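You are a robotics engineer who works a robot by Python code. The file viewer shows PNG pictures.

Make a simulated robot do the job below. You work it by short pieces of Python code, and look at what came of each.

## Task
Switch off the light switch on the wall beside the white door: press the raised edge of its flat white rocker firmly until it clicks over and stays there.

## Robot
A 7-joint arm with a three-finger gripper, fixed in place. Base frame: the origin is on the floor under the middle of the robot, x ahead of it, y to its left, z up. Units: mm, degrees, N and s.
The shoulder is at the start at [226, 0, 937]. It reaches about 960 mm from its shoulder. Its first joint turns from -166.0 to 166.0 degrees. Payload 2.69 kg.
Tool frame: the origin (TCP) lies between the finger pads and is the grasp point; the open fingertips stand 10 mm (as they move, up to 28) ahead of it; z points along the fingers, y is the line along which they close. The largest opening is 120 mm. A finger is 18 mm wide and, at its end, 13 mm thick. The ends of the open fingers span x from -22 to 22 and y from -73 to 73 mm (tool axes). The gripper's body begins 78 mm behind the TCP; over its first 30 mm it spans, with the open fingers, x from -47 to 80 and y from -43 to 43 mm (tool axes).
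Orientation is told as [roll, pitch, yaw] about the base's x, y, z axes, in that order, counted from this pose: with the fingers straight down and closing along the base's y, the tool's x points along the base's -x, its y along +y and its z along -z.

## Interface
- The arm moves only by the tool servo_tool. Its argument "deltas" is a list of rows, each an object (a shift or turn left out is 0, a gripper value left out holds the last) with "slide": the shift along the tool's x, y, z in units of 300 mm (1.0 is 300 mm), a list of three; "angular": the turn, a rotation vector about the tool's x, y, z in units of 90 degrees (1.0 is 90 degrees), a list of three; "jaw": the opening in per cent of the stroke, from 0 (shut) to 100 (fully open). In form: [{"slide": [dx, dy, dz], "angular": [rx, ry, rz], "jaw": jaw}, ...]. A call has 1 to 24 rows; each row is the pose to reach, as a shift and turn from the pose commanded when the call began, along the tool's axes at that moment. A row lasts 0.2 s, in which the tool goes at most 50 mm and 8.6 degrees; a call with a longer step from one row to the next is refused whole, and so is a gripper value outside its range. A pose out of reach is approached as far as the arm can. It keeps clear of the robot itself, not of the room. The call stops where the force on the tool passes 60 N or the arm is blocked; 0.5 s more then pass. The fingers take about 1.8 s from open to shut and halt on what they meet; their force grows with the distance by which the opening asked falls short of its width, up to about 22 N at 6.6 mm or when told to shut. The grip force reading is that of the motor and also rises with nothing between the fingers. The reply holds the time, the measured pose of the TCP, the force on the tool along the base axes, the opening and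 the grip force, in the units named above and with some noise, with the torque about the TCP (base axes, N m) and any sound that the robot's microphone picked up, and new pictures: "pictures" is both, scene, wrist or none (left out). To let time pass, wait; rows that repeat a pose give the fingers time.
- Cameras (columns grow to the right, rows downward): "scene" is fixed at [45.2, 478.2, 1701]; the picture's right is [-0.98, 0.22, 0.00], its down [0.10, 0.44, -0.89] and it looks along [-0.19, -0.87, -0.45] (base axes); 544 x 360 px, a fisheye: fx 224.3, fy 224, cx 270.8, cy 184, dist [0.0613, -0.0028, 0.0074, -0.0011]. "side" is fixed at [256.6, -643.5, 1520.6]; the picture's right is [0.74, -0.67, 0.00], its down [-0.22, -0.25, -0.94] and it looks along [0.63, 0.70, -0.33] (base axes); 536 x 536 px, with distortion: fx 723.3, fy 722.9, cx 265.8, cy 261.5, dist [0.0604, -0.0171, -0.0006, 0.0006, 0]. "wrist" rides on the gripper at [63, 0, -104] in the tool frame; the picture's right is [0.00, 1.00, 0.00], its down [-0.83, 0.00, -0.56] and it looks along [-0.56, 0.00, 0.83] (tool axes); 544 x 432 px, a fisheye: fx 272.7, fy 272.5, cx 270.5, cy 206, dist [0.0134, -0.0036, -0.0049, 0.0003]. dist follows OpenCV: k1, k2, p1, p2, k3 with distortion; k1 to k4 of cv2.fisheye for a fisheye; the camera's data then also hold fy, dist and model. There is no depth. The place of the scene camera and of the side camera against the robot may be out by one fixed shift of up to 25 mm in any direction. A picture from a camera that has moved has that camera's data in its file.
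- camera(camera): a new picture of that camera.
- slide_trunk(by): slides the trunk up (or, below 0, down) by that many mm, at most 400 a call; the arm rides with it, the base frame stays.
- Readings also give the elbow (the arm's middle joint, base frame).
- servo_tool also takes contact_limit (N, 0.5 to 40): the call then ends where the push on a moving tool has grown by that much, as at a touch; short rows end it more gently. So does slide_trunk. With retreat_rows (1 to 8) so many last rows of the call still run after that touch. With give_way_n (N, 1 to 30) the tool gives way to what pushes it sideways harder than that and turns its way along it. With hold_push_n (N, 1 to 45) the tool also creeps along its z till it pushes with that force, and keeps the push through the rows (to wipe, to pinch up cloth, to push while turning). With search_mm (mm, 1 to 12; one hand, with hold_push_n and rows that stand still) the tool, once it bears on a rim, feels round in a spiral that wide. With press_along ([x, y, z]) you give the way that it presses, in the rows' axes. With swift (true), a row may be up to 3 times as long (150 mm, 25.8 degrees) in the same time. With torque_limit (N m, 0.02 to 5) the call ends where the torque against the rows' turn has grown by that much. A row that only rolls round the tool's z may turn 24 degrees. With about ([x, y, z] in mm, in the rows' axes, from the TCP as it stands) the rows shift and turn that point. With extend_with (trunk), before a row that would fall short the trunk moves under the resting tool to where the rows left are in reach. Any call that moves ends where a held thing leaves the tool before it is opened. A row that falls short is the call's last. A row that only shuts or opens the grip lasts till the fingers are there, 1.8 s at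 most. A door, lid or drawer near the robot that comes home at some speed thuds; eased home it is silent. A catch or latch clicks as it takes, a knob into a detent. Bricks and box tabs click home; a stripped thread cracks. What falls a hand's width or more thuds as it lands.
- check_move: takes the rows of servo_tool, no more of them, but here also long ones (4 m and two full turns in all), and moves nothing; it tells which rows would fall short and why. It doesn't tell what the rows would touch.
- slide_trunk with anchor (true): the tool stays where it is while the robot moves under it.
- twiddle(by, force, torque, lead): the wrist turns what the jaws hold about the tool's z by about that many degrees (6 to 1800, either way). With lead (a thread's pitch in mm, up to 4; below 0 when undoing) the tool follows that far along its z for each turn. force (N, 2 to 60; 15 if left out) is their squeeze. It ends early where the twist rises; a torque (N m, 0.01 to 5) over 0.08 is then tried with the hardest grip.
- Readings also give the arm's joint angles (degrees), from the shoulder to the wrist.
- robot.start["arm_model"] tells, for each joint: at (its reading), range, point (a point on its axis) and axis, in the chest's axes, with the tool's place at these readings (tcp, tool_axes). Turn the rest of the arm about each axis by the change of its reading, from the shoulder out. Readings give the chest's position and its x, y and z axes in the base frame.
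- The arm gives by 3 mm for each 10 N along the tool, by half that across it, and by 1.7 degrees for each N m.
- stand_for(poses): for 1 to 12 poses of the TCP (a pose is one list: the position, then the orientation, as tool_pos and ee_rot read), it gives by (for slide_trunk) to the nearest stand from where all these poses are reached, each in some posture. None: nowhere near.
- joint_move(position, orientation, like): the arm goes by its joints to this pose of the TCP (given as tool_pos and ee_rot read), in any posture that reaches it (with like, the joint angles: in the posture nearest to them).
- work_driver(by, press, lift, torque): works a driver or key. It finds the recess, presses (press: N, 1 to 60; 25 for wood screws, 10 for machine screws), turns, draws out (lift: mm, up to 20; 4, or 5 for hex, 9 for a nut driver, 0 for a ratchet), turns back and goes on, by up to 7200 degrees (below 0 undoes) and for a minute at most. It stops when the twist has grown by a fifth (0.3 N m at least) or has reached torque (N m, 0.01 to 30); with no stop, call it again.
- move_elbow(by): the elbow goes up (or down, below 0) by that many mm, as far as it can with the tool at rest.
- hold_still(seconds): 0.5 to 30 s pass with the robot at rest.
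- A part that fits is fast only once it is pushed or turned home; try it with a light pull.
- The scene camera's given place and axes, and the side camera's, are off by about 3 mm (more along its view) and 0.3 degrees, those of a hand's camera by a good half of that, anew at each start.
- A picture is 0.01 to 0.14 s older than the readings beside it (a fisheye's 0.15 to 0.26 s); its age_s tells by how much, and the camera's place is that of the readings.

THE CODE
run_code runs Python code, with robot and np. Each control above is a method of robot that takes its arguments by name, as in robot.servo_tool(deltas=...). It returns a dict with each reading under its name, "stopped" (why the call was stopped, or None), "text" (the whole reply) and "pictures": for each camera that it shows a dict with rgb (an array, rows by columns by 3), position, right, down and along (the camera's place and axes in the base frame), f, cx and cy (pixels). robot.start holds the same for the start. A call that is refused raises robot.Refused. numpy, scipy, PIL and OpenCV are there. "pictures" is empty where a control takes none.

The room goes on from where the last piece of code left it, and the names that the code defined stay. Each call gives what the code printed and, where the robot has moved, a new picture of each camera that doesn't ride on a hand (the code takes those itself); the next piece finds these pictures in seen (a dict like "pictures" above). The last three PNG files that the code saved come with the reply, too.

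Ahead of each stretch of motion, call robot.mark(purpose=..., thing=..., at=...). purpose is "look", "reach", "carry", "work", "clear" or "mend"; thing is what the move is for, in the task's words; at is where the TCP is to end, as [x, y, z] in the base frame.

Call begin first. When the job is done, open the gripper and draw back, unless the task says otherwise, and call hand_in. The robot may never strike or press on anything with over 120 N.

Request:
begin()

```text
The code runs in /workdir/runs/start0.
time: 0.0
tool_pos: [506.7, -56.6, 1101.6]
ee_rot: [-0.1, 0.0, 0.0]
ft_force: [0.7, -0.1, -0.3]
ft_torque: [-0.01, -0.02, 0.0]
opening: 120.2
grip_force: 0.2
joint angles: [-60.3, 123.8, 43.9, 105.6, 39.7, 115.2, 108.0]
elbow: [388.9, 236.3, 1157.4]
trunk travel left (down, up): [-514.0, 99.0]
chest position: [126.4, -0.3, 937.2]
chest axes: [[1.0, 0.0, 0.0], [0.0, 1.0, 0.0], [0.0, 0.0, 1.0]]
at 0 s; pictures: scene, side
```

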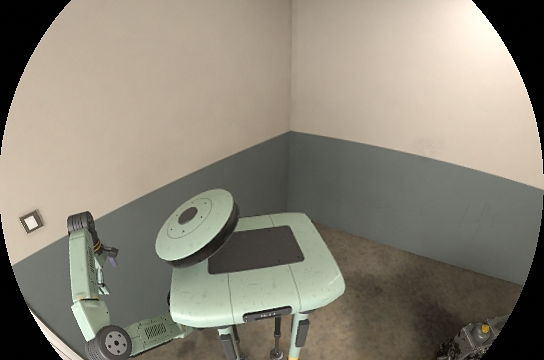

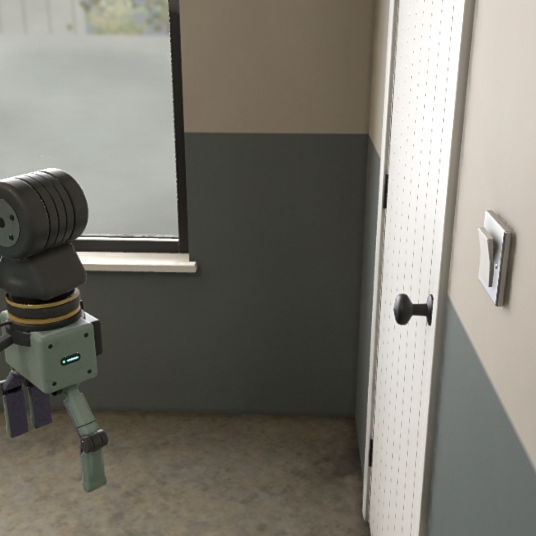

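```python
from PIL import Image
import cv2
print(robot.start.keys())
P=robot.start['pictures']
for k,v in P.items():
    print(k,{a:b for a,b in v.items() if a!='rgb'})
print(robot.start['arm_model'])
def crop(p,box,s,name):
    im=Image.fromarray(p['rgb']).crop(box); im=im.resize((im.width*s,im.height*s),Image.BICUBIC); im.save(name)
crop(P['scene'],(10,195,60,245),16,'a.png')
crop(P['side'],(460,195,536,320),8,'b.png')
w=robot.camera(camera='wrist')
print({a:b for a,b in w['pictures']['wrist'].items() if a!='rgb'})
Image.fromarray(w['pictures']['wrist']['rgb']).save('c.png')
```

```text
dict_keys(['stopped', 'text', 'time', 'tool_pos', 'ee_rot', 'ft_force', 'ft_torque', 'opening', 'grip_force', 'joint angles', 'elbow', 'trunk travel left (down, up)', 'chest position', 'chest axes', 'pictures', 'arm_model'])
scene {'position': array([  45.2,  478.2, 1701. ]), 'right': array([-0.9763,  0.2163,  0.    ]), 'down': array([ 0.098 ,  0.4423, -0.8915]), 'along': array([-0.1928, -0.8704, -0.453 ]), 'f': 224.3, 'cx': 270.8, 'cy': 184.0, 'fy': 224.0, 'dist': array([ 0.0613, -0.0028,  0.0074, -0.0011]), 'model': 'fisheye', 'age_s': 0.203}
wrist {'position': array([ 444. ,  -55.8, 1205.9]), 'right': array([-0.0046,  1.    , -0.0036]), 'down': array([0.8307, 0.0058, 0.5566]), 'along': array([ 5.567e-01, -4.000e-04, -8.308e-01]), 'f': 272.7, 'cx': 270.5, 'cy': 206.0, 'fy': 272.5, 'dist': array([ 0.0134, -0.0036, -0.0049,  0.0003]), 'model': 'fisheye', 'age_s': 0.184}
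side {'position': array([ 256.6, -643.5, 1520.6]), 'right': array([ 0.7421, -0.6702,  0.    ]), 'down': array([-0.2225, -0.2464, -0.9433]), 'along': array([ 0.6322,  0.7   , -0.332 ]), 'f': 723.3, 'cx': 265.8, 'cy': 261.5, 'fy': 722.9, 'dist': array([ 0.0604, -0.0171, -0.0006,  0.0006,  0.    ]), 'model': 'radial', 'age_s': 0.121}
{'at': [-60.3, 123.76, 43.94, 105.55, 39.67, 115.16, 108.03], 'range': [[-164.0, 164.0], [-66.0, 124.0], [-147.0, 147.0], [2.0, 147.0], [-164.0, 164.0], [-115.0, 115.0], [-172.0, 172.0]], 'point': [[100.0, 0.0, 100.0], [100.0, 0.0, 0.0], [144.5, 78.0, 60.0], [262.6, 235.6, 221.2], [312.6, 154.6, 295.0], [380.9, -55.9, 399.7], [381.0, -56.1, 329.7]], 'axis': [[0.0, 0.0, -1.0], [0.8686, -0.4954, 0.0], [0.4119, 0.7222, 0.5557], [0.8165, -0.0218, -0.5769], [0.2793, -0.8597, 0.4278], [0.9511, 0.309, 0.0001], [0.001, -0.0027, -1.0]], 'slides': [False, False, False, False, False, False, False], 'tcp': [381.2, -56.5, 164.3], 'tool_axes': [[-1.0, 0.0006, -0.001], [0.0006, 1.0, -0.0027], [0.001, -0.0027, -1.0]]}
{'position': array([ 444. ,  -55.8, 1205.9]), 'right': array([-0.0046,  1.    , -0.0036]), 'down': array([0.8307, 0.0058, 0.5566]), 'along': array([ 5.567e-01, -4.000e-04, -8.308e-01]), 'f': 272.7, 'cx': 270.5, 'cy': 206.0, 'fy': 272.5, 'dist': array([ 0.0134, -0.0036, -0.0049,  0.0003]), 'model': 'fisheye', 'age_s': 0.184}
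at 0 s; pictures: a.png, b.png, c.png
```

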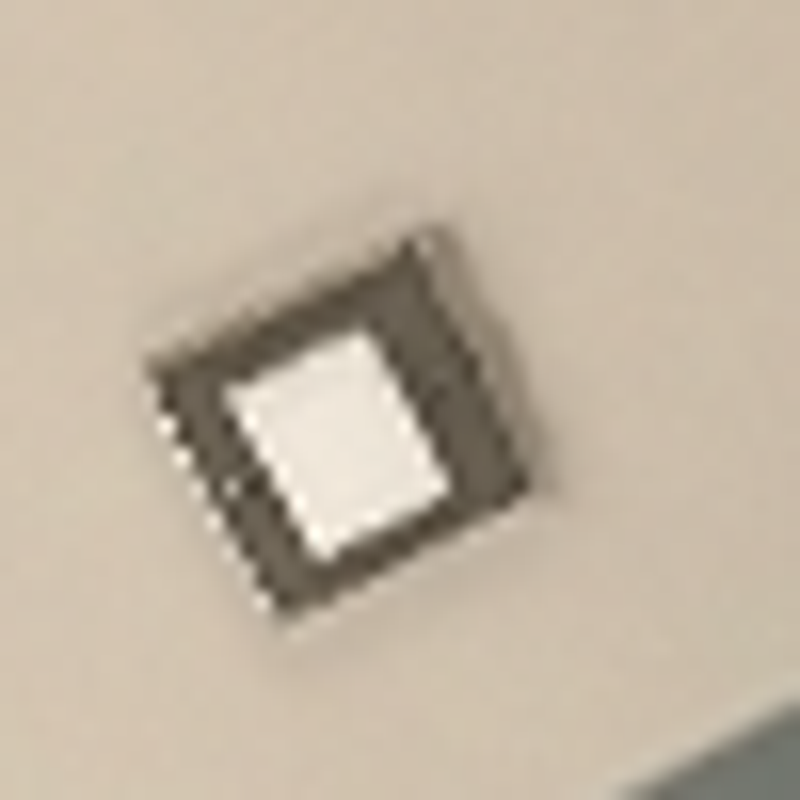

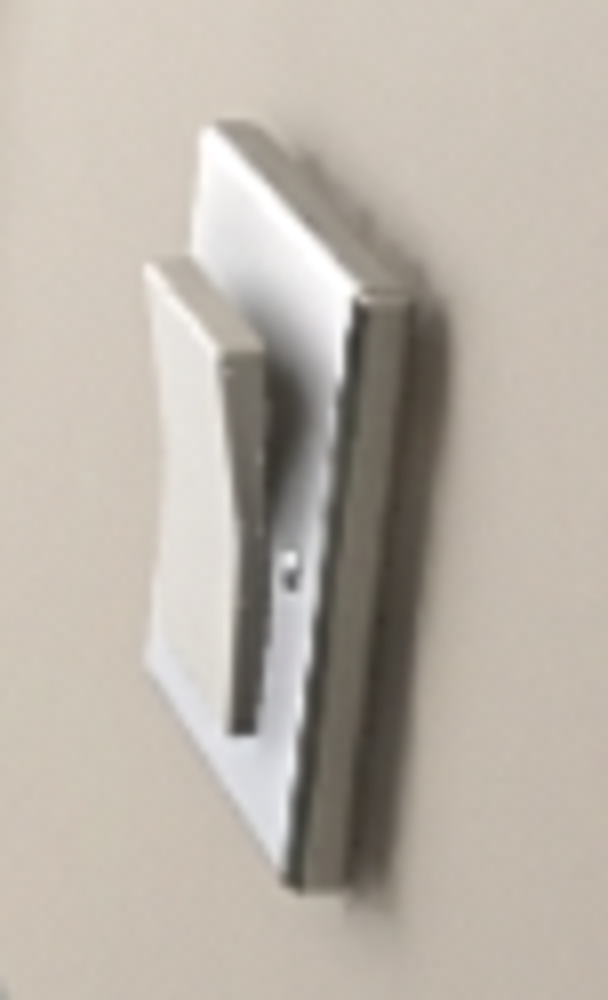

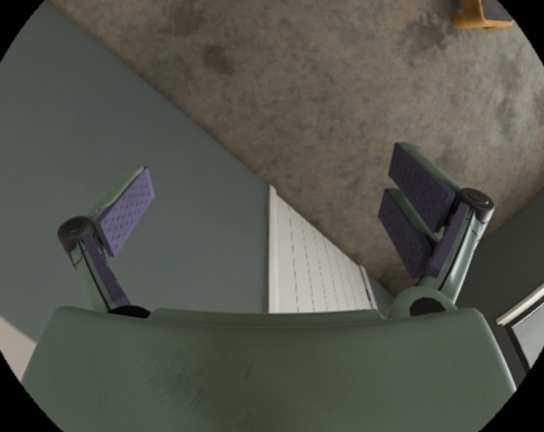

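```python
def ray(p,uv):
    K=np.array([[p['f'],0,p['cx']],[0,p.get('fy',p['f']),p['cy']],[0,0,1]])
    pt=np.array(uv,float).reshape(1,1,2)
    if p['model']=='fisheye':
        x=(uv[0]-p['cx'])/p['f'];y=(uv[1]-p['cy'])/p['fy'];td=np.hypot(x,y);t=td;k=p['dist']
        for i in range(30):
            t-= (t*(1+k[0]*t**2+k[1]*t**4+k[2]*t**6+k[3]*t**8)-td)/(1+3*k[0]*t**2+5*k[1]*t**4+7*k[2]*t**6+9*k[3]*t**8)
        d=np.array([x/td*np.sin(t),y/td*np.sin(t),np.cos(t)])
    else:
        n=cv2.undistortPoints(pt,K,np.array(p['dist']))[0,0]; d=np.array([n[0],n[1],1])
    d=d[0]*p['right']+d[1]*p['down']+d[2]*p['along']
    return np.array(p['position']),d/np.linalg.norm(d)
def proj(p,X):
    X=np.array(X,float)-p['position']; c=np.array([X@p['right'],X@p['down'],X@p['along']])
    if p['model']=='fisheye':
        r=np.hypot(c[0],c[1]);t=np.arctan2(r,c[2]);k=p['dist'];td=t*(1+k[0]*t**2+k[1]*t**4+k[2]*t**6+k[3]*t**8)
        return np.array([p['cx']+p['f']*td*c[0]/r,p['cy']+p['fy']*td*c[1]/r])
    K=np.array([[p['f'],0,p['cx']],[0,p.get('fy',p['f']),p['cy']],[0,0,1]])
    return cv2.projectPoints(c.reshape(1,3),np.zeros(3),np.zeros(3),K,np.array(p['dist']))[0][0,0]
def tri(rs):
    A=np.zeros((3,3));b=np.zeros(3)
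    for o,d in rs:
        M=np.eye(3)-np.outer(d,d);A+=M;b+=M@o
    X=np.linalg.solve(A,b)
    return X,[np.linalg.norm(np.cross(X-o,d)) for o,d in rs]
sc=lambda u,v:(10+u/16-.5,195+v/16-.5)
sd=lambda u,v:(460+u/8-.5,195+v/8-.5)
prs={'pTL':((150,370),(205,128)),'pTR':((420,245),(358,295)),'pBR':((530,487),(285,885)),'pBL':((280,620),(145,665)),
'rTL':((222,388),(147,263)),'rTR':((362,328),(222,355)),'rBR':((450,490),(228,735)),'rBL':((322,562),(155,630))}
pts={}
for k,(a,b) in prs.items():
    X,e=tri([ray(P['scene'],sc(*a)),ray(P['side'],sd(*b))]);pts[k]=X;print(k,X.round(1),np.round(e,1))
# wall floor line from wrist camera
def onz(p,uv,z):
    o,d=ray(p,uv);return o+d*(z-o[2])/d[2]
fl=[onz(P['wrist'],uv,0) for uv in [(52,2),(150,82),(268,184)]]
print(np.round(fl))
d=fl[2]-fl[0];print(np.degrees(np.arctan2(d[1],d[0])))
# paint line
for cam,uvs in (('side',[(450,298),(535,470)]),('scene',[(15,264),(289,131)])):
    r=[ray(P[cam],uv)[1] for uv in uvs]
    n=np.cross(*r);d=np.cross(n,[0,0,1]);print(cam,np.degrees(np.arctan2(d[1],d[0])))
crop(P['side'],(0,280,140,510),4,'a.png')
```

```text
pTL [ 978.7 -216.4 1300. ] [0.2 0.2]
pTR [ 920.  -274.9 1299.4] [1.3 1.3]
pBR [ 922.3 -273.6 1218.2] [0.9 0.9]
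pBL [ 979.8 -215.4 1218.2] [0.3 0.3]
rTL [ 959.7 -221.6 1287.4] [2.2 2.2]
rTR [ 930.1 -251.6 1286.1] [1.1 1.1]
rBR [ 934.  -256.1 1230.9] [0.2 0.2]
rBL [ 963.4 -225.9 1230.1] [0.3 0.3]
[[   32. -1153.     0.]
 [  577.  -608.     0.]
 [ 1118.   -70.     0.]]
44.94812124645396
side 44.76854342034693
scene 44.93240487973831
at 0 s; pictures: a.png
```

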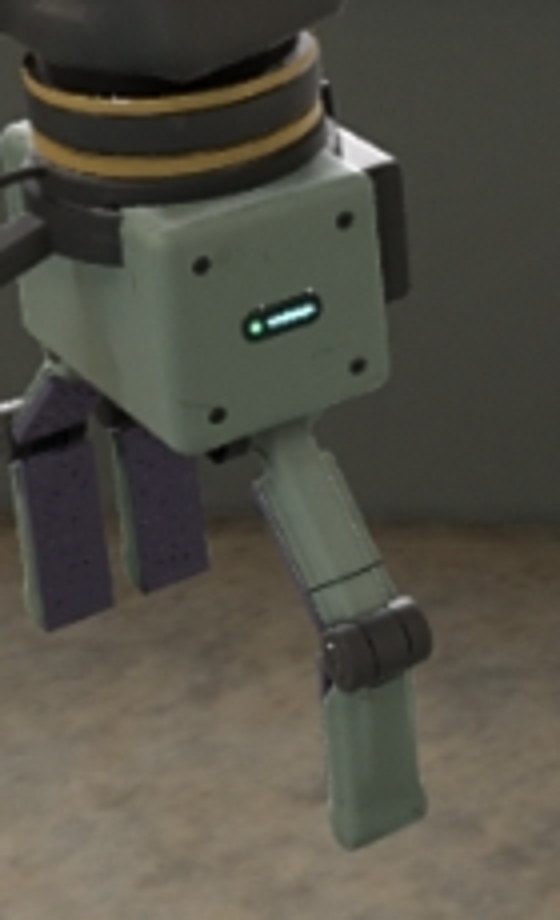

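```python
from scipy.spatial.transform import Rotation as Ro
R0=np.diag([-1.,1,-1])
def Rof(e): return Ro.from_euler('xyz',e,degrees=True).as_matrix()@R0
def eof(R): return Ro.from_matrix(R@R0.T).as_euler('xyz',degrees=True)
a=np.radians(44.9); t_=np.array([np.cos(a),np.sin(a),0]); n_=np.array([np.sin(a),-np.cos(a),0]); ez=np.array([0,0,1.])
up=np.radians(8)
z=n_*np.cos(up)+ez*np.sin(up); y=t_; x=np.cross(y,z); Rg=np.c_[x,y,z]
print(Rg,eof(Rg))
pc=np.array(robot.start['tool_pos']);Rc=Rof(robot.start['ee_rot'])
# check the fixed-camera shift on the fingertips
for q in [(9,-73,10),(-9,-73,10),(22,60,10),(4,60,10),(-4,60,10),(-22,60,10)]:
    X=pc+Rc@np.array(q); u=proj(P['side'],X); print(q,((u+.5-[0,280])*4).round(),proj(P['scene'],X).round(1))
edge=(pts['rTL']+pts['rTR'])/2 - 14*n_
tip=np.array([22,6,28.])
pre=edge-8*ez-90*n_-Rg@tip
print(pre)
def rows(p0,R0_,p1,R1,N,j0=None,j1=None):
    rv=Ro.from_matrix(R0_.T@R1).as_rotvec(degrees=True); d=R0_.T@(p1-p0); out=[]
    for i in range(1,N+1):
        u=i/N; s=u*u*(3-2*u)
        r={'slide':list(d*s/300),'angular':list(rv*s/90)}
        if j1 is not None: r['jaw']=float(j0+(j1-j0)*min(1,u*1.4))
        out.append(r)
    return out
rw=rows(pc,Rc,pre,Rg,20,100,0)
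print(np.linalg.norm(rw[-1]['angular'])*90)
print(robot.check_move(deltas=rw)['text'])
end=rows(pc,Rc,pre+115*n_,Rg,1)
print(robot.check_move(deltas=rw+end)['text'])
crop(P['scene'],(60,200,140,310),8,'a.png')
```

```text
[[ 0.09823834  0.70833984  0.69900208]
 [-0.09858185  0.70587157 -0.70144632]
 [-0.99026807  0.          0.1391731 ]] [-180.   -82.   134.9]
(9, -73, 10) [327. 928.] [120.7 267.3]
(-9, -73, 10) [399. 893.] [116.7 267.5]
(22, 60, 10) [ 21. 697.] [113.8 295. ]
(4, 60, 10) [ 90. 669.] [109.3 295. ]
(-4, 60, 10) [119. 657.] [107.4 295. ]
(-22, 60, 10) [185. 630.] [103. 295.]
[ 845.54470434 -145.3702762  1296.61100032]
105.37635549355532
every row is in reach
would fall short: row 21 (row 21: joint 7 at its end (1 is at the shoulder); short by 13.0 mm and 0.0 degrees; another posture of the arm reaches the last pose; with extend_with the robot looks for a place from which the rows are in reach)
at 0 s; pictures: scene, side, a.png
```

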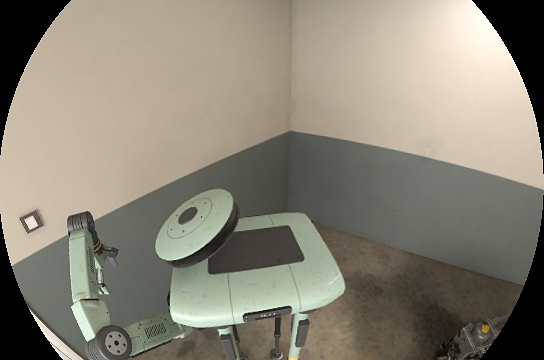

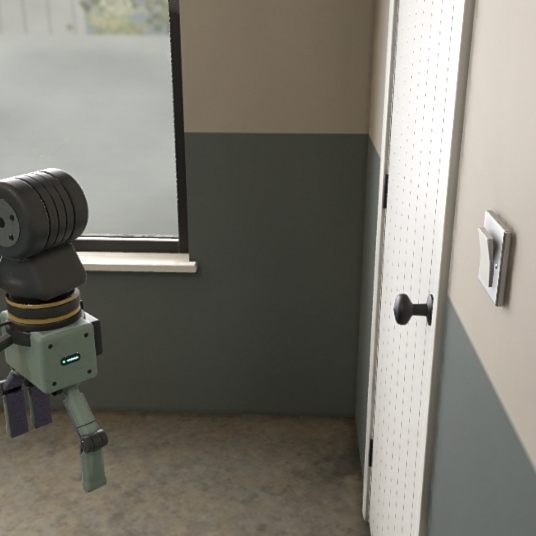

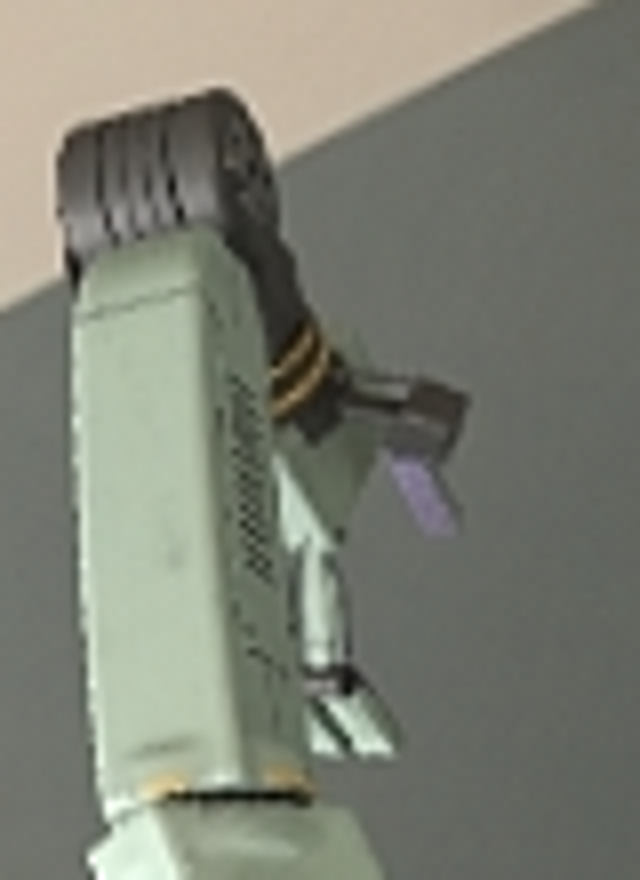

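```python
from scipy.optimize import least_squares
obs=[('side',(22,60,10),(48/4-.5,280+630/4-.5)),('side',(4,60,10),(115/4-.5,280+606/4-.5)),('side',(-4,60,10),(144/4-.5,280+592/4-.5)),('side',(-22,60,10),(210/4-.5,280+566/4-.5)),
('side',(-9,-72,9),(427/4-.5,280+820/4-.5)),('scene',(9,-60,10),(60+460/8-.5,200+533/8-.5)),('scene',(-9,-60,10),(60+428/8-.5,200+535/8-.5)),('scene',(22,72,9),(60+396/8-.5,200+755/8-.5))]
def res(S): return np.concatenate([proj(P[c],pc+Rc@np.array(q)-S)-uv for c,q,uv in obs])
s=least_squares(res,np.zeros(3));S=s.x;print(S,np.linalg.norm(S),s.fun.round(1))
edge=(pts['rTL']+pts['rTR'])/2+S
print(edge, edge@n_)
for dn in (5,10,15):
    up=np.radians(-dn)
    z=n_*np.cos(up)+ez*np.sin(up); x=-t_; y=np.cross(z,x); Rg=np.c_[x,y,z]
    tip=np.array([0,-10,28.])
    pre=edge-7*ez-70*n_-Rg@tip
    rw=rows(pc,Rc,pre,Rg,20,100,0)
    end=[rows(pc,Rc,pre+k*n_,Rg,1)[0] for k in (30,60,95)]
    print(dn,pre,eof(Rg),np.linalg.norm(rw[-1]['angular'])*90,robot.check_move(deltas=rw+end)['text'])
```

```text
[ -7.10417882   3.40346216 -17.25825257] 18.971035639491927 [-0.4  0.6  0.  -0.2  0.2  0.4  0.1  0.4 -0.1 -1.  -0.3 -0.1 -0.4 -0.2
  0.1 -0.2]
[ 937.83450943 -233.20822553 1269.46369706] 827.1813948372568
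5 [ 868.11909742 -163.2490351  1254.94211088] [-85.    0.   44.9] 94.00820030980638 every row is in reach
10 [ 867.73362809 -162.86221788 1257.47776851] [-80.    0.   44.9] 89.77294190035707 every row is in reach
15 [ 867.50562118 -162.63341368 1260.05137206] [-7.50000000e+01  1.27222187e-14  4.49000000e+01] 85.60195348212378 every row is in reach
at 0 s; pictures: scene, side
```

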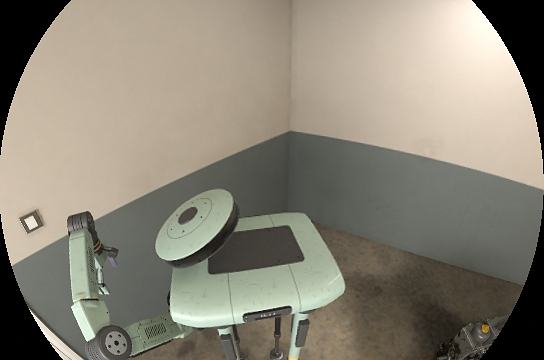

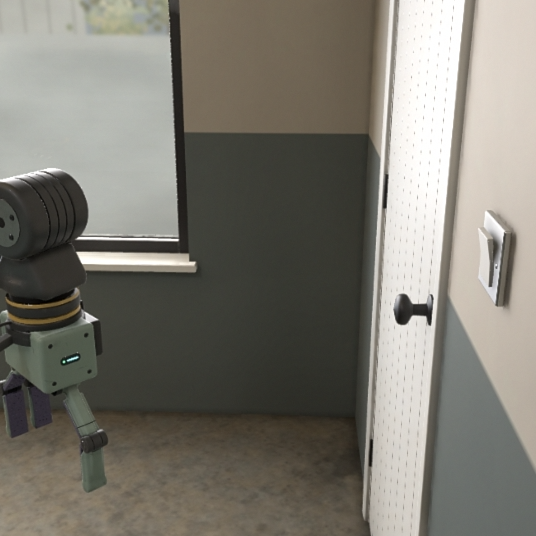

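```python
up=np.radians(-10)
z=n_*np.cos(up)+ez*np.sin(up); x=-t_; y=np.cross(z,x); Rg=np.c_[x,y,z]
pre=edge-7*ez-60*n_-Rg@tip
rw=rows(pc,Rc,pre,Rg,17,100,0)
robot.mark(purpose='reach',thing='raised edge of the light switch rocker',at=list(map(float,pre)))
r=robot.servo_tool(deltas=rw)
print(r['text'])
W=robot.camera(camera='wrist')['pictures']['wrist']
SD=robot.camera(camera='side')['pictures']['side']
print({a:b for a,b in W.items() if a!='rgb'})
crop(W,(0,0,544,432),2,'a.png')
crop(SD,(376,180,536,330),6,'b.png')
for k in pts: print(k,proj(W,pts[k]+S).round(1))
```

```text
time: 3.8
tool_pos: [876.0, -169.5, 1257.3]
ee_rot: [-79.8, 0.2, 44.8]
ft_force: [-0.1, 0.0, 0.3]
ft_torque: [0.01, -0.01, -0.02]
opening: 0.0
grip_force: 17.7
joint angles: [-37.2, 106.9, 51.8, 77.5, 84.9, 50.2, 84.7]
elbow: [513.0, 182.0, 1064.1]
joints allow a turn about the tool's z of: [80.0, -260.0]
trunk travel left (down, up): [-514.0, 99.0]
chest position: [126.4, -0.3, 937.1]
chest axes: [[1.0, 0.0, 0.0], [0.0, 1.0, 0.0], [0.0, 0.0, 1.0]]
{'position': array([ 758.5, -140.5, 1275.4]), 'right': array([-0.1293,  0.1198, -0.9843]), 'down': array([0.2031, 0.9749, 0.092 ]), 'along': array([ 0.9706, -0.188 , -0.1504]), 'f': 272.7, 'cx': 270.5, 'cy': 206.0, 'fy': 272.5, 'dist': array([ 0.0134, -0.0036, -0.0049,  0.0003]), 'model': 'fisheye', 'age_s': 0.165}
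pTL [217.3 173.3]
pTR [210.5  70.2]
pBR [320.1  71.9]
pBL [313.3 167.8]
rTL [232.  157.6]
rTR [231.  103.1]
rBR [304.5  98.7]
rBL [302.8 149.8]
at 4 s; pictures: scene, side, a.png, b.png
```

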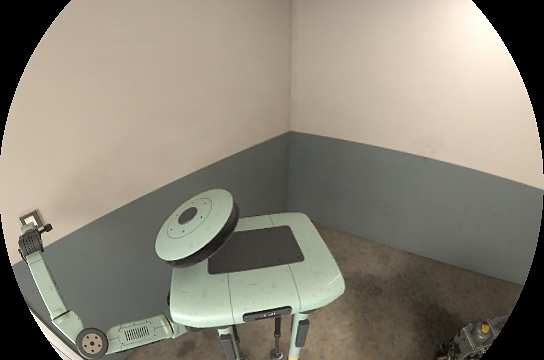

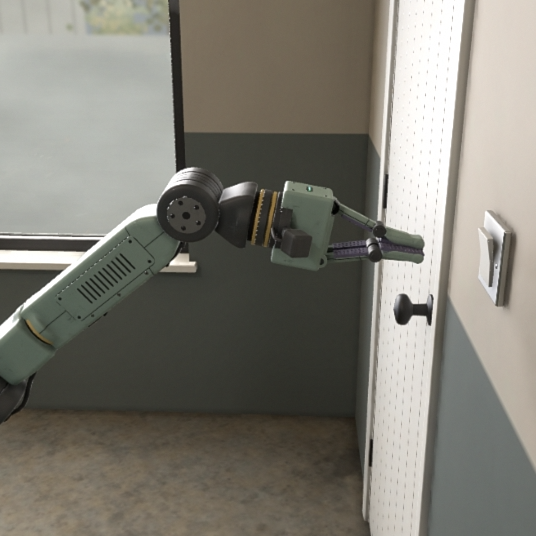

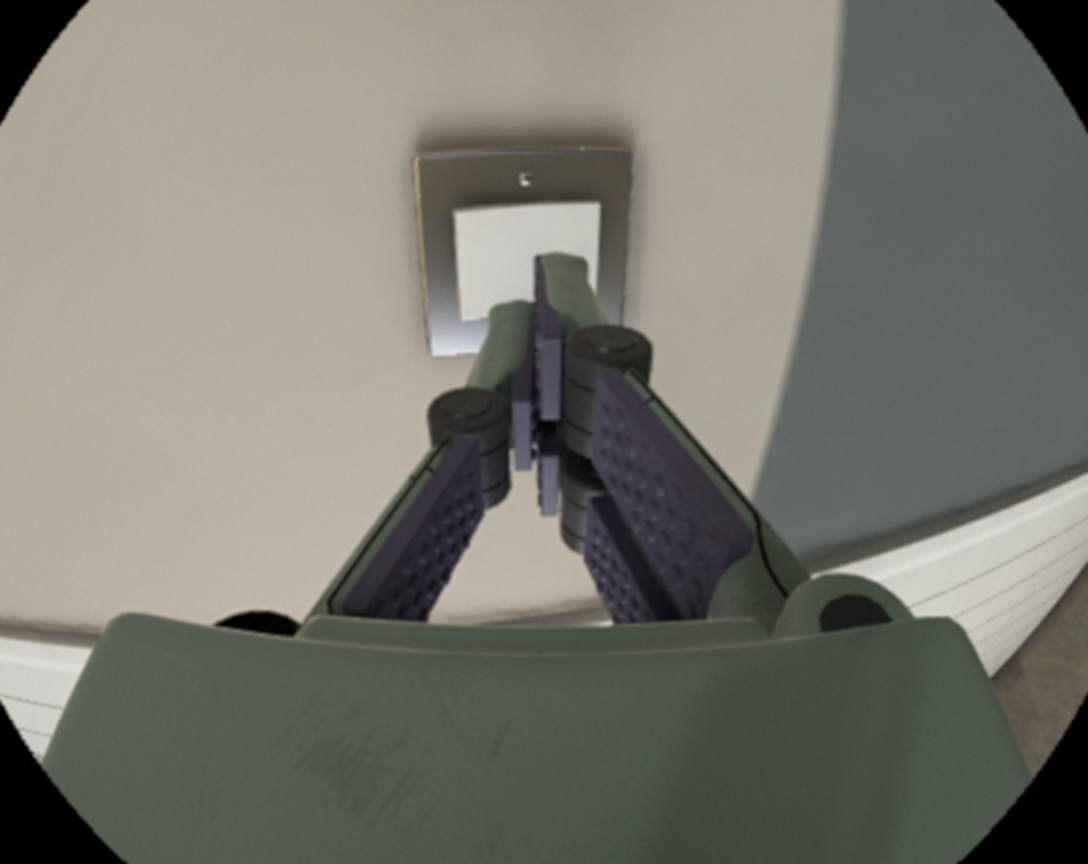

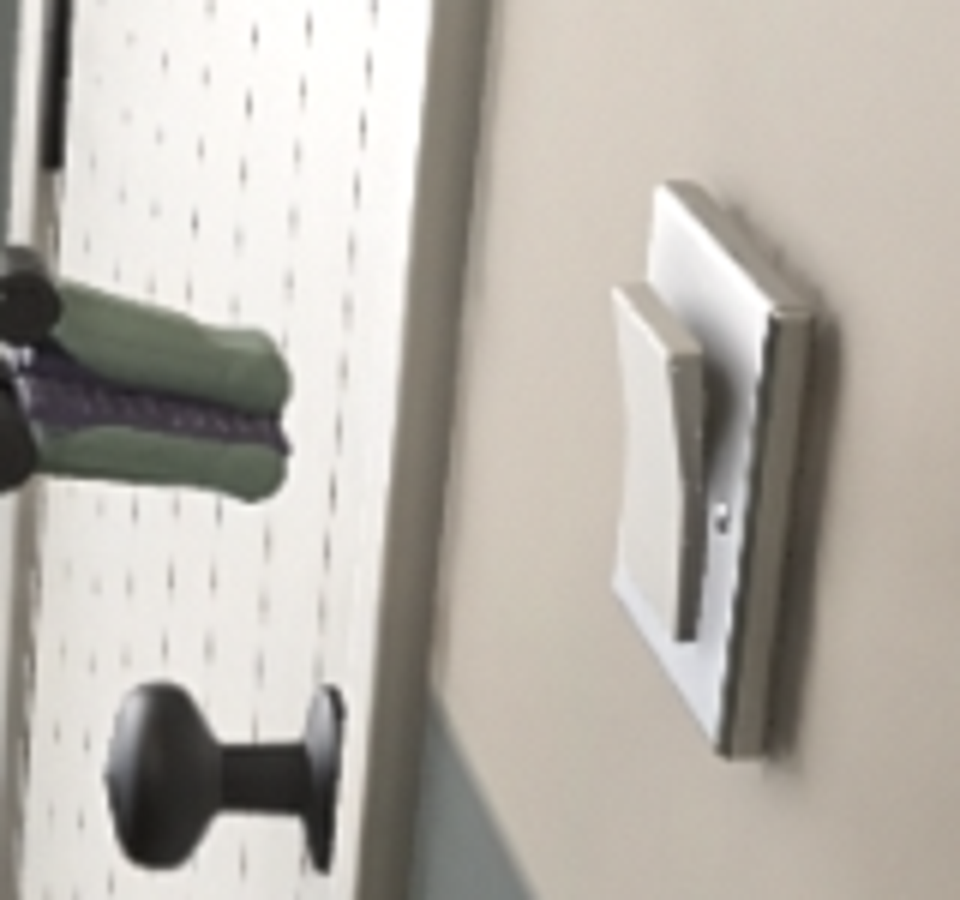

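```python
def sh(p): q=dict(p); q['position']=p['position']+S; return q
e2=[]
for k,uv in (('rTL',(231,160)),('rTR',(226.8,104.8))):
    X,e=tri([ray(W,uv),ray(sh(P['side']),sd(*prs[k][1]))]);print(k,X,e);e2.append(X)
e2=np.mean(e2,0);print(e2,edge)
tip=np.array([0,-7,28.])
touch=e2-6*ez+1*n_-Rg@tip
d=touch-pre; dn=d@n_; lat=d-dn*n_; print(dn,lat)
ss=[dn*0.25,dn*0.5,dn*0.75,dn-6]+[dn+k for k in range(-4,17,2)]
rw=[{'slide':list(Rg.T@(n_*s+lat*min(1,s/(0.75*dn)))/300)} for s in ss]
robot.mark(purpose='work',thing='raised edge of the light switch rocker',at=list(map(float,touch+4*n_)))
r=robot.servo_tool(deltas=rw,contact_limit=15)
print(r['text']); print((np.array(r['tool_pos'])-touch)@n_)
W2=robot.camera(camera='wrist')['pictures']['wrist']
SD2=robot.camera(camera='side')['pictures']['side']
crop(W2,(0,0,544,432),2,'a.png')
crop(SD2,(376,180,536,330),6,'b.png')
```

```text
rTL [ 952.91634474 -217.03355457 1269.41363038] [np.float64(1.7389170132388674), np.float64(1.7389170132390477)]
rTR [ 922.88811545 -247.63714771 1269.80724839] [np.float64(2.102355446478893), np.float64(2.10235544647902)]
[ 937.9022301  -232.33535114 1269.61043939] [ 937.83450943 -233.20822553 1269.46369706]
60.950454920485285 [0.47041306 0.46877387 4.10116558]
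time: 8.8
tool_pos: [924.0, -218.0, 1262.5]
ee_rot: [-79.9, 0.1, 44.9]
ft_force: [-1.8, 2.7, 0.6]
ft_torque: [-0.03, 0.0, 0.01]
opening: 0.0
grip_force: 17.8
joint angles: [-25.6, 109.5, 55.6, 62.9, 85.5, 48.9, 90.3]
elbow: [535.6, 116.7, 1079.1]
joints allow a turn about the tool's z of: [80.0, -270.0]
trunk travel left (down, up): [-514.0, 99.0]
chest position: [126.3, -0.1, 937.2]
chest axes: [[1.0, 0.0, 0.0002], [0.0, 1.0, -0.0003], [-0.0002, 0.0003, 1.0]]
heard: click
stopped in row 15: the force on the tool changed by as much as was asked; the commanded pose now lies on the row's line, as far along as the tool got
7.822665034317593
at 9 s; pictures: scene, side, a.png, b.png
```

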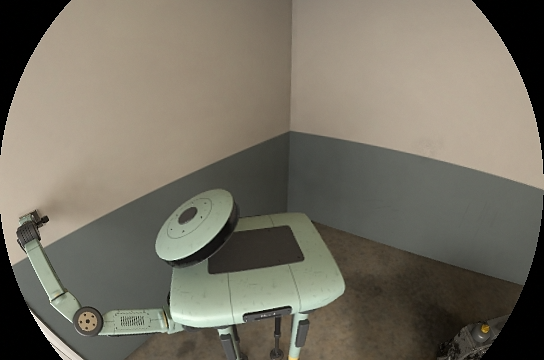

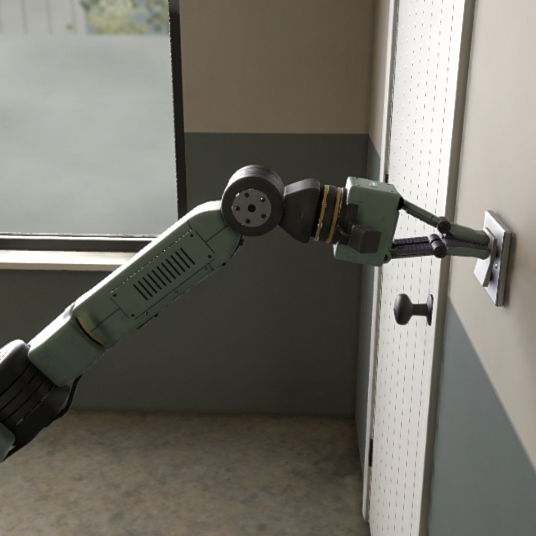

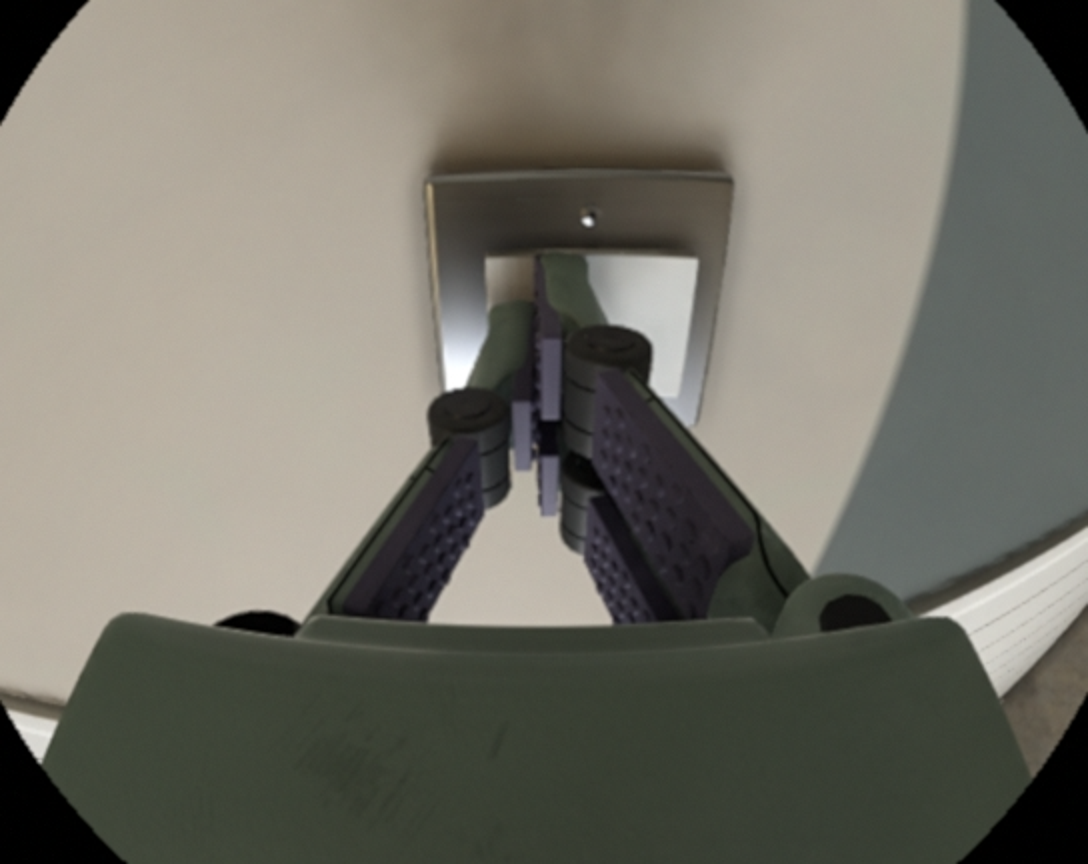

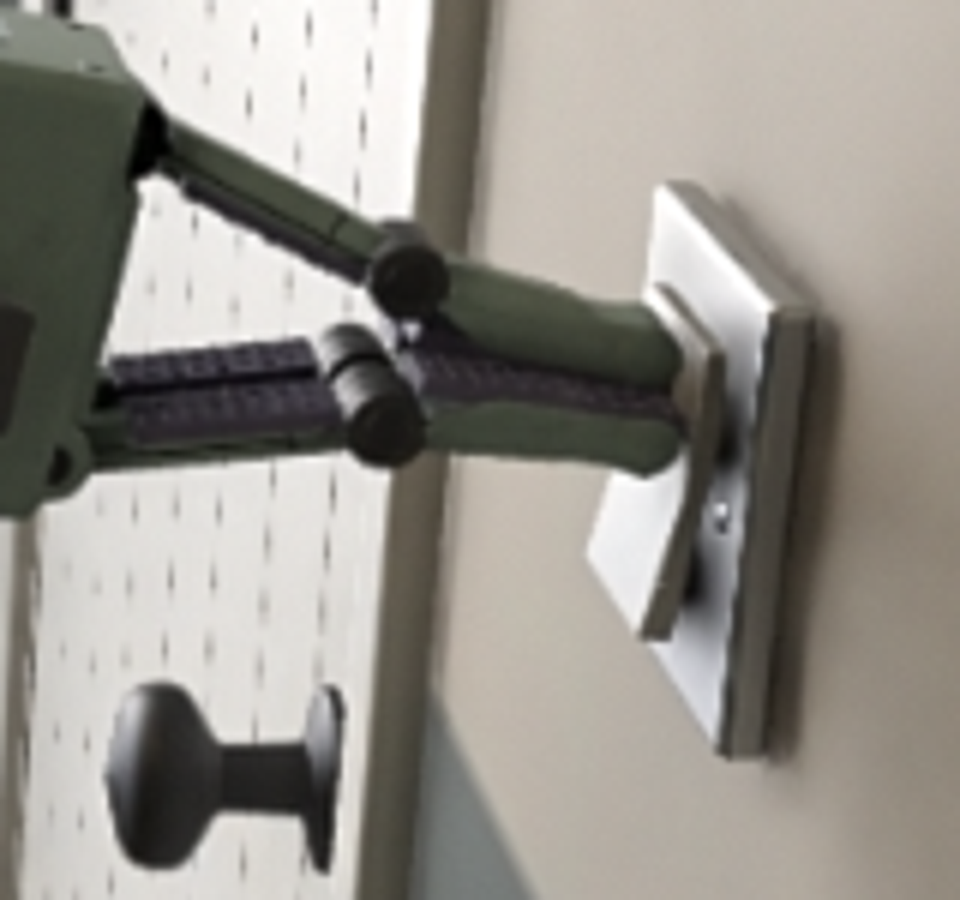

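```python
p=np.array(r['tool_pos']); N=11; rw=[]
for i in range(1,N+1):
    u=i/N; s=u*u*(3-2*u)
    rw.append({'slide':list(Rg.T@(-n_*150*s)/300),'jaw':0.0 if i<3 else float(min(100,(i-2)*12.5))})
robot.mark(purpose='clear',thing='light switch',at=list(map(float,p-150*n_)))
r=robot.servo_tool(deltas=rw)
print(r['text'])
SD3=robot.camera(camera='side')['pictures']['side']
SC3=robot.camera(camera='scene')['pictures']['scene']
both={'rgb':np.hstack([P['side']['rgb'][195:320,460:536],SD3['rgb'][195:320,460:536]])}
crop(both,(0,0,152,125),7,'b.png')
print(P['scene']['rgb'].mean(),SC3['rgb'].mean())
```

```text
time: 11.4
tool_pos: [818.8, -113.5, 1263.1]
ee_rot: [-80.0, 0.2, 45.0]
ft_force: [0.2, 0.9, 0.5]
ft_torque: [0.02, -0.01, 0.0]
opening: 120.0
grip_force: 0.0
joint angles: [-48.1, 104.7, 46.4, 88.2, 81.6, 52.9, 82.2]
elbow: [475.0, 238.5, 1052.1]
joints allow a turn about the tool's z of: [90.0, -270.0]
trunk travel left (down, up): [-514.0, 99.0]
chest position: [126.4, -0.3, 937.0]
chest axes: [[1.0, 0.0, 0.0], [0.0, 1.0, 0.0], [0.0, 0.0, 1.0]]
130.19829963235293 109.67746119281045
at 11 s; pictures: scene, side, b.png
```

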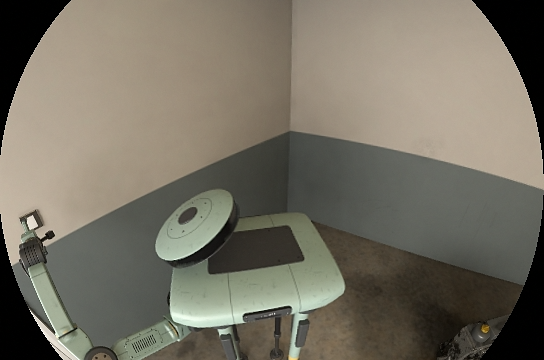

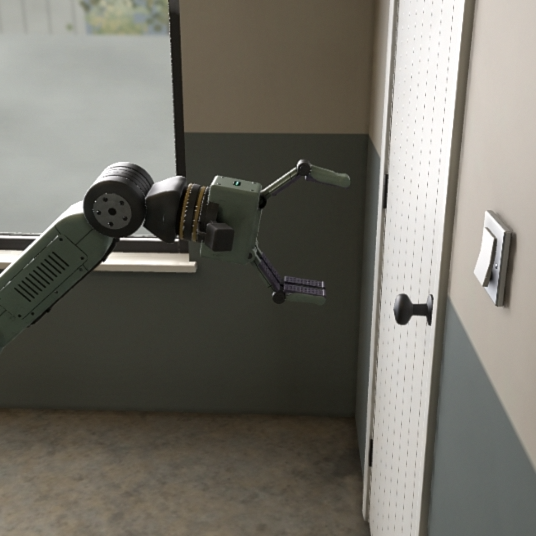

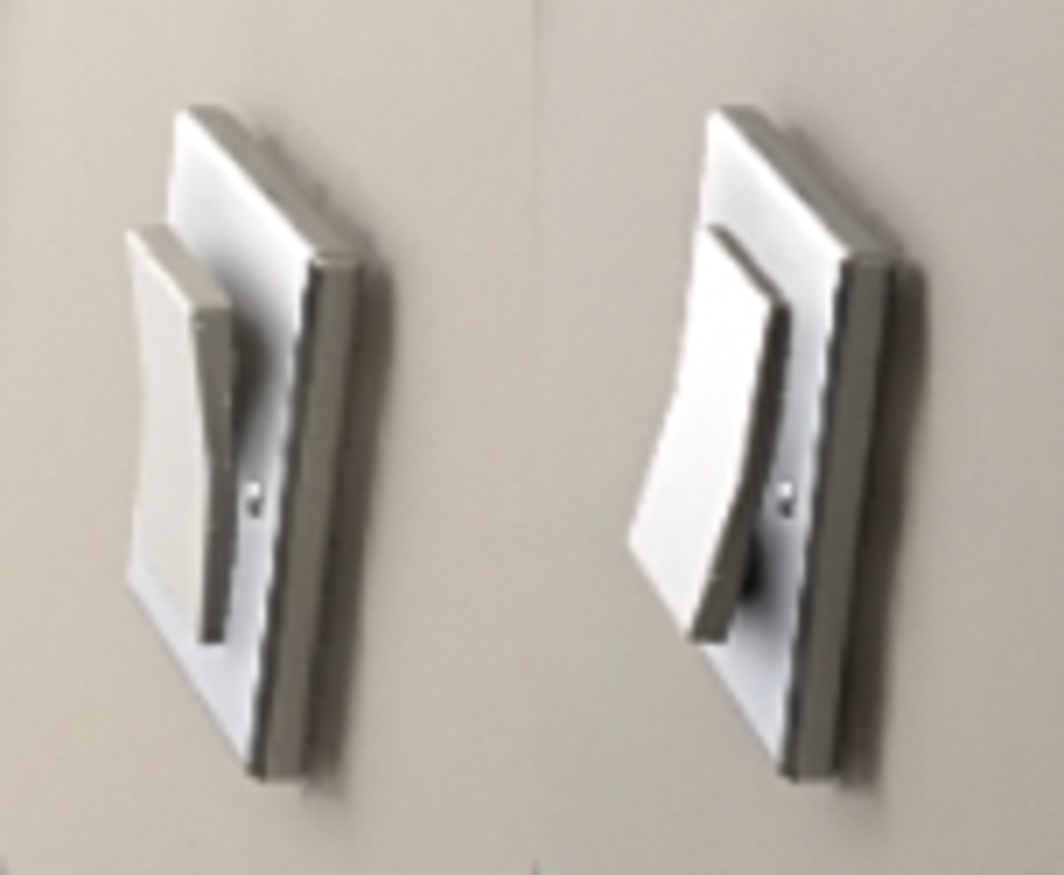

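Request:
hand_in()

```text
Handed in.
```

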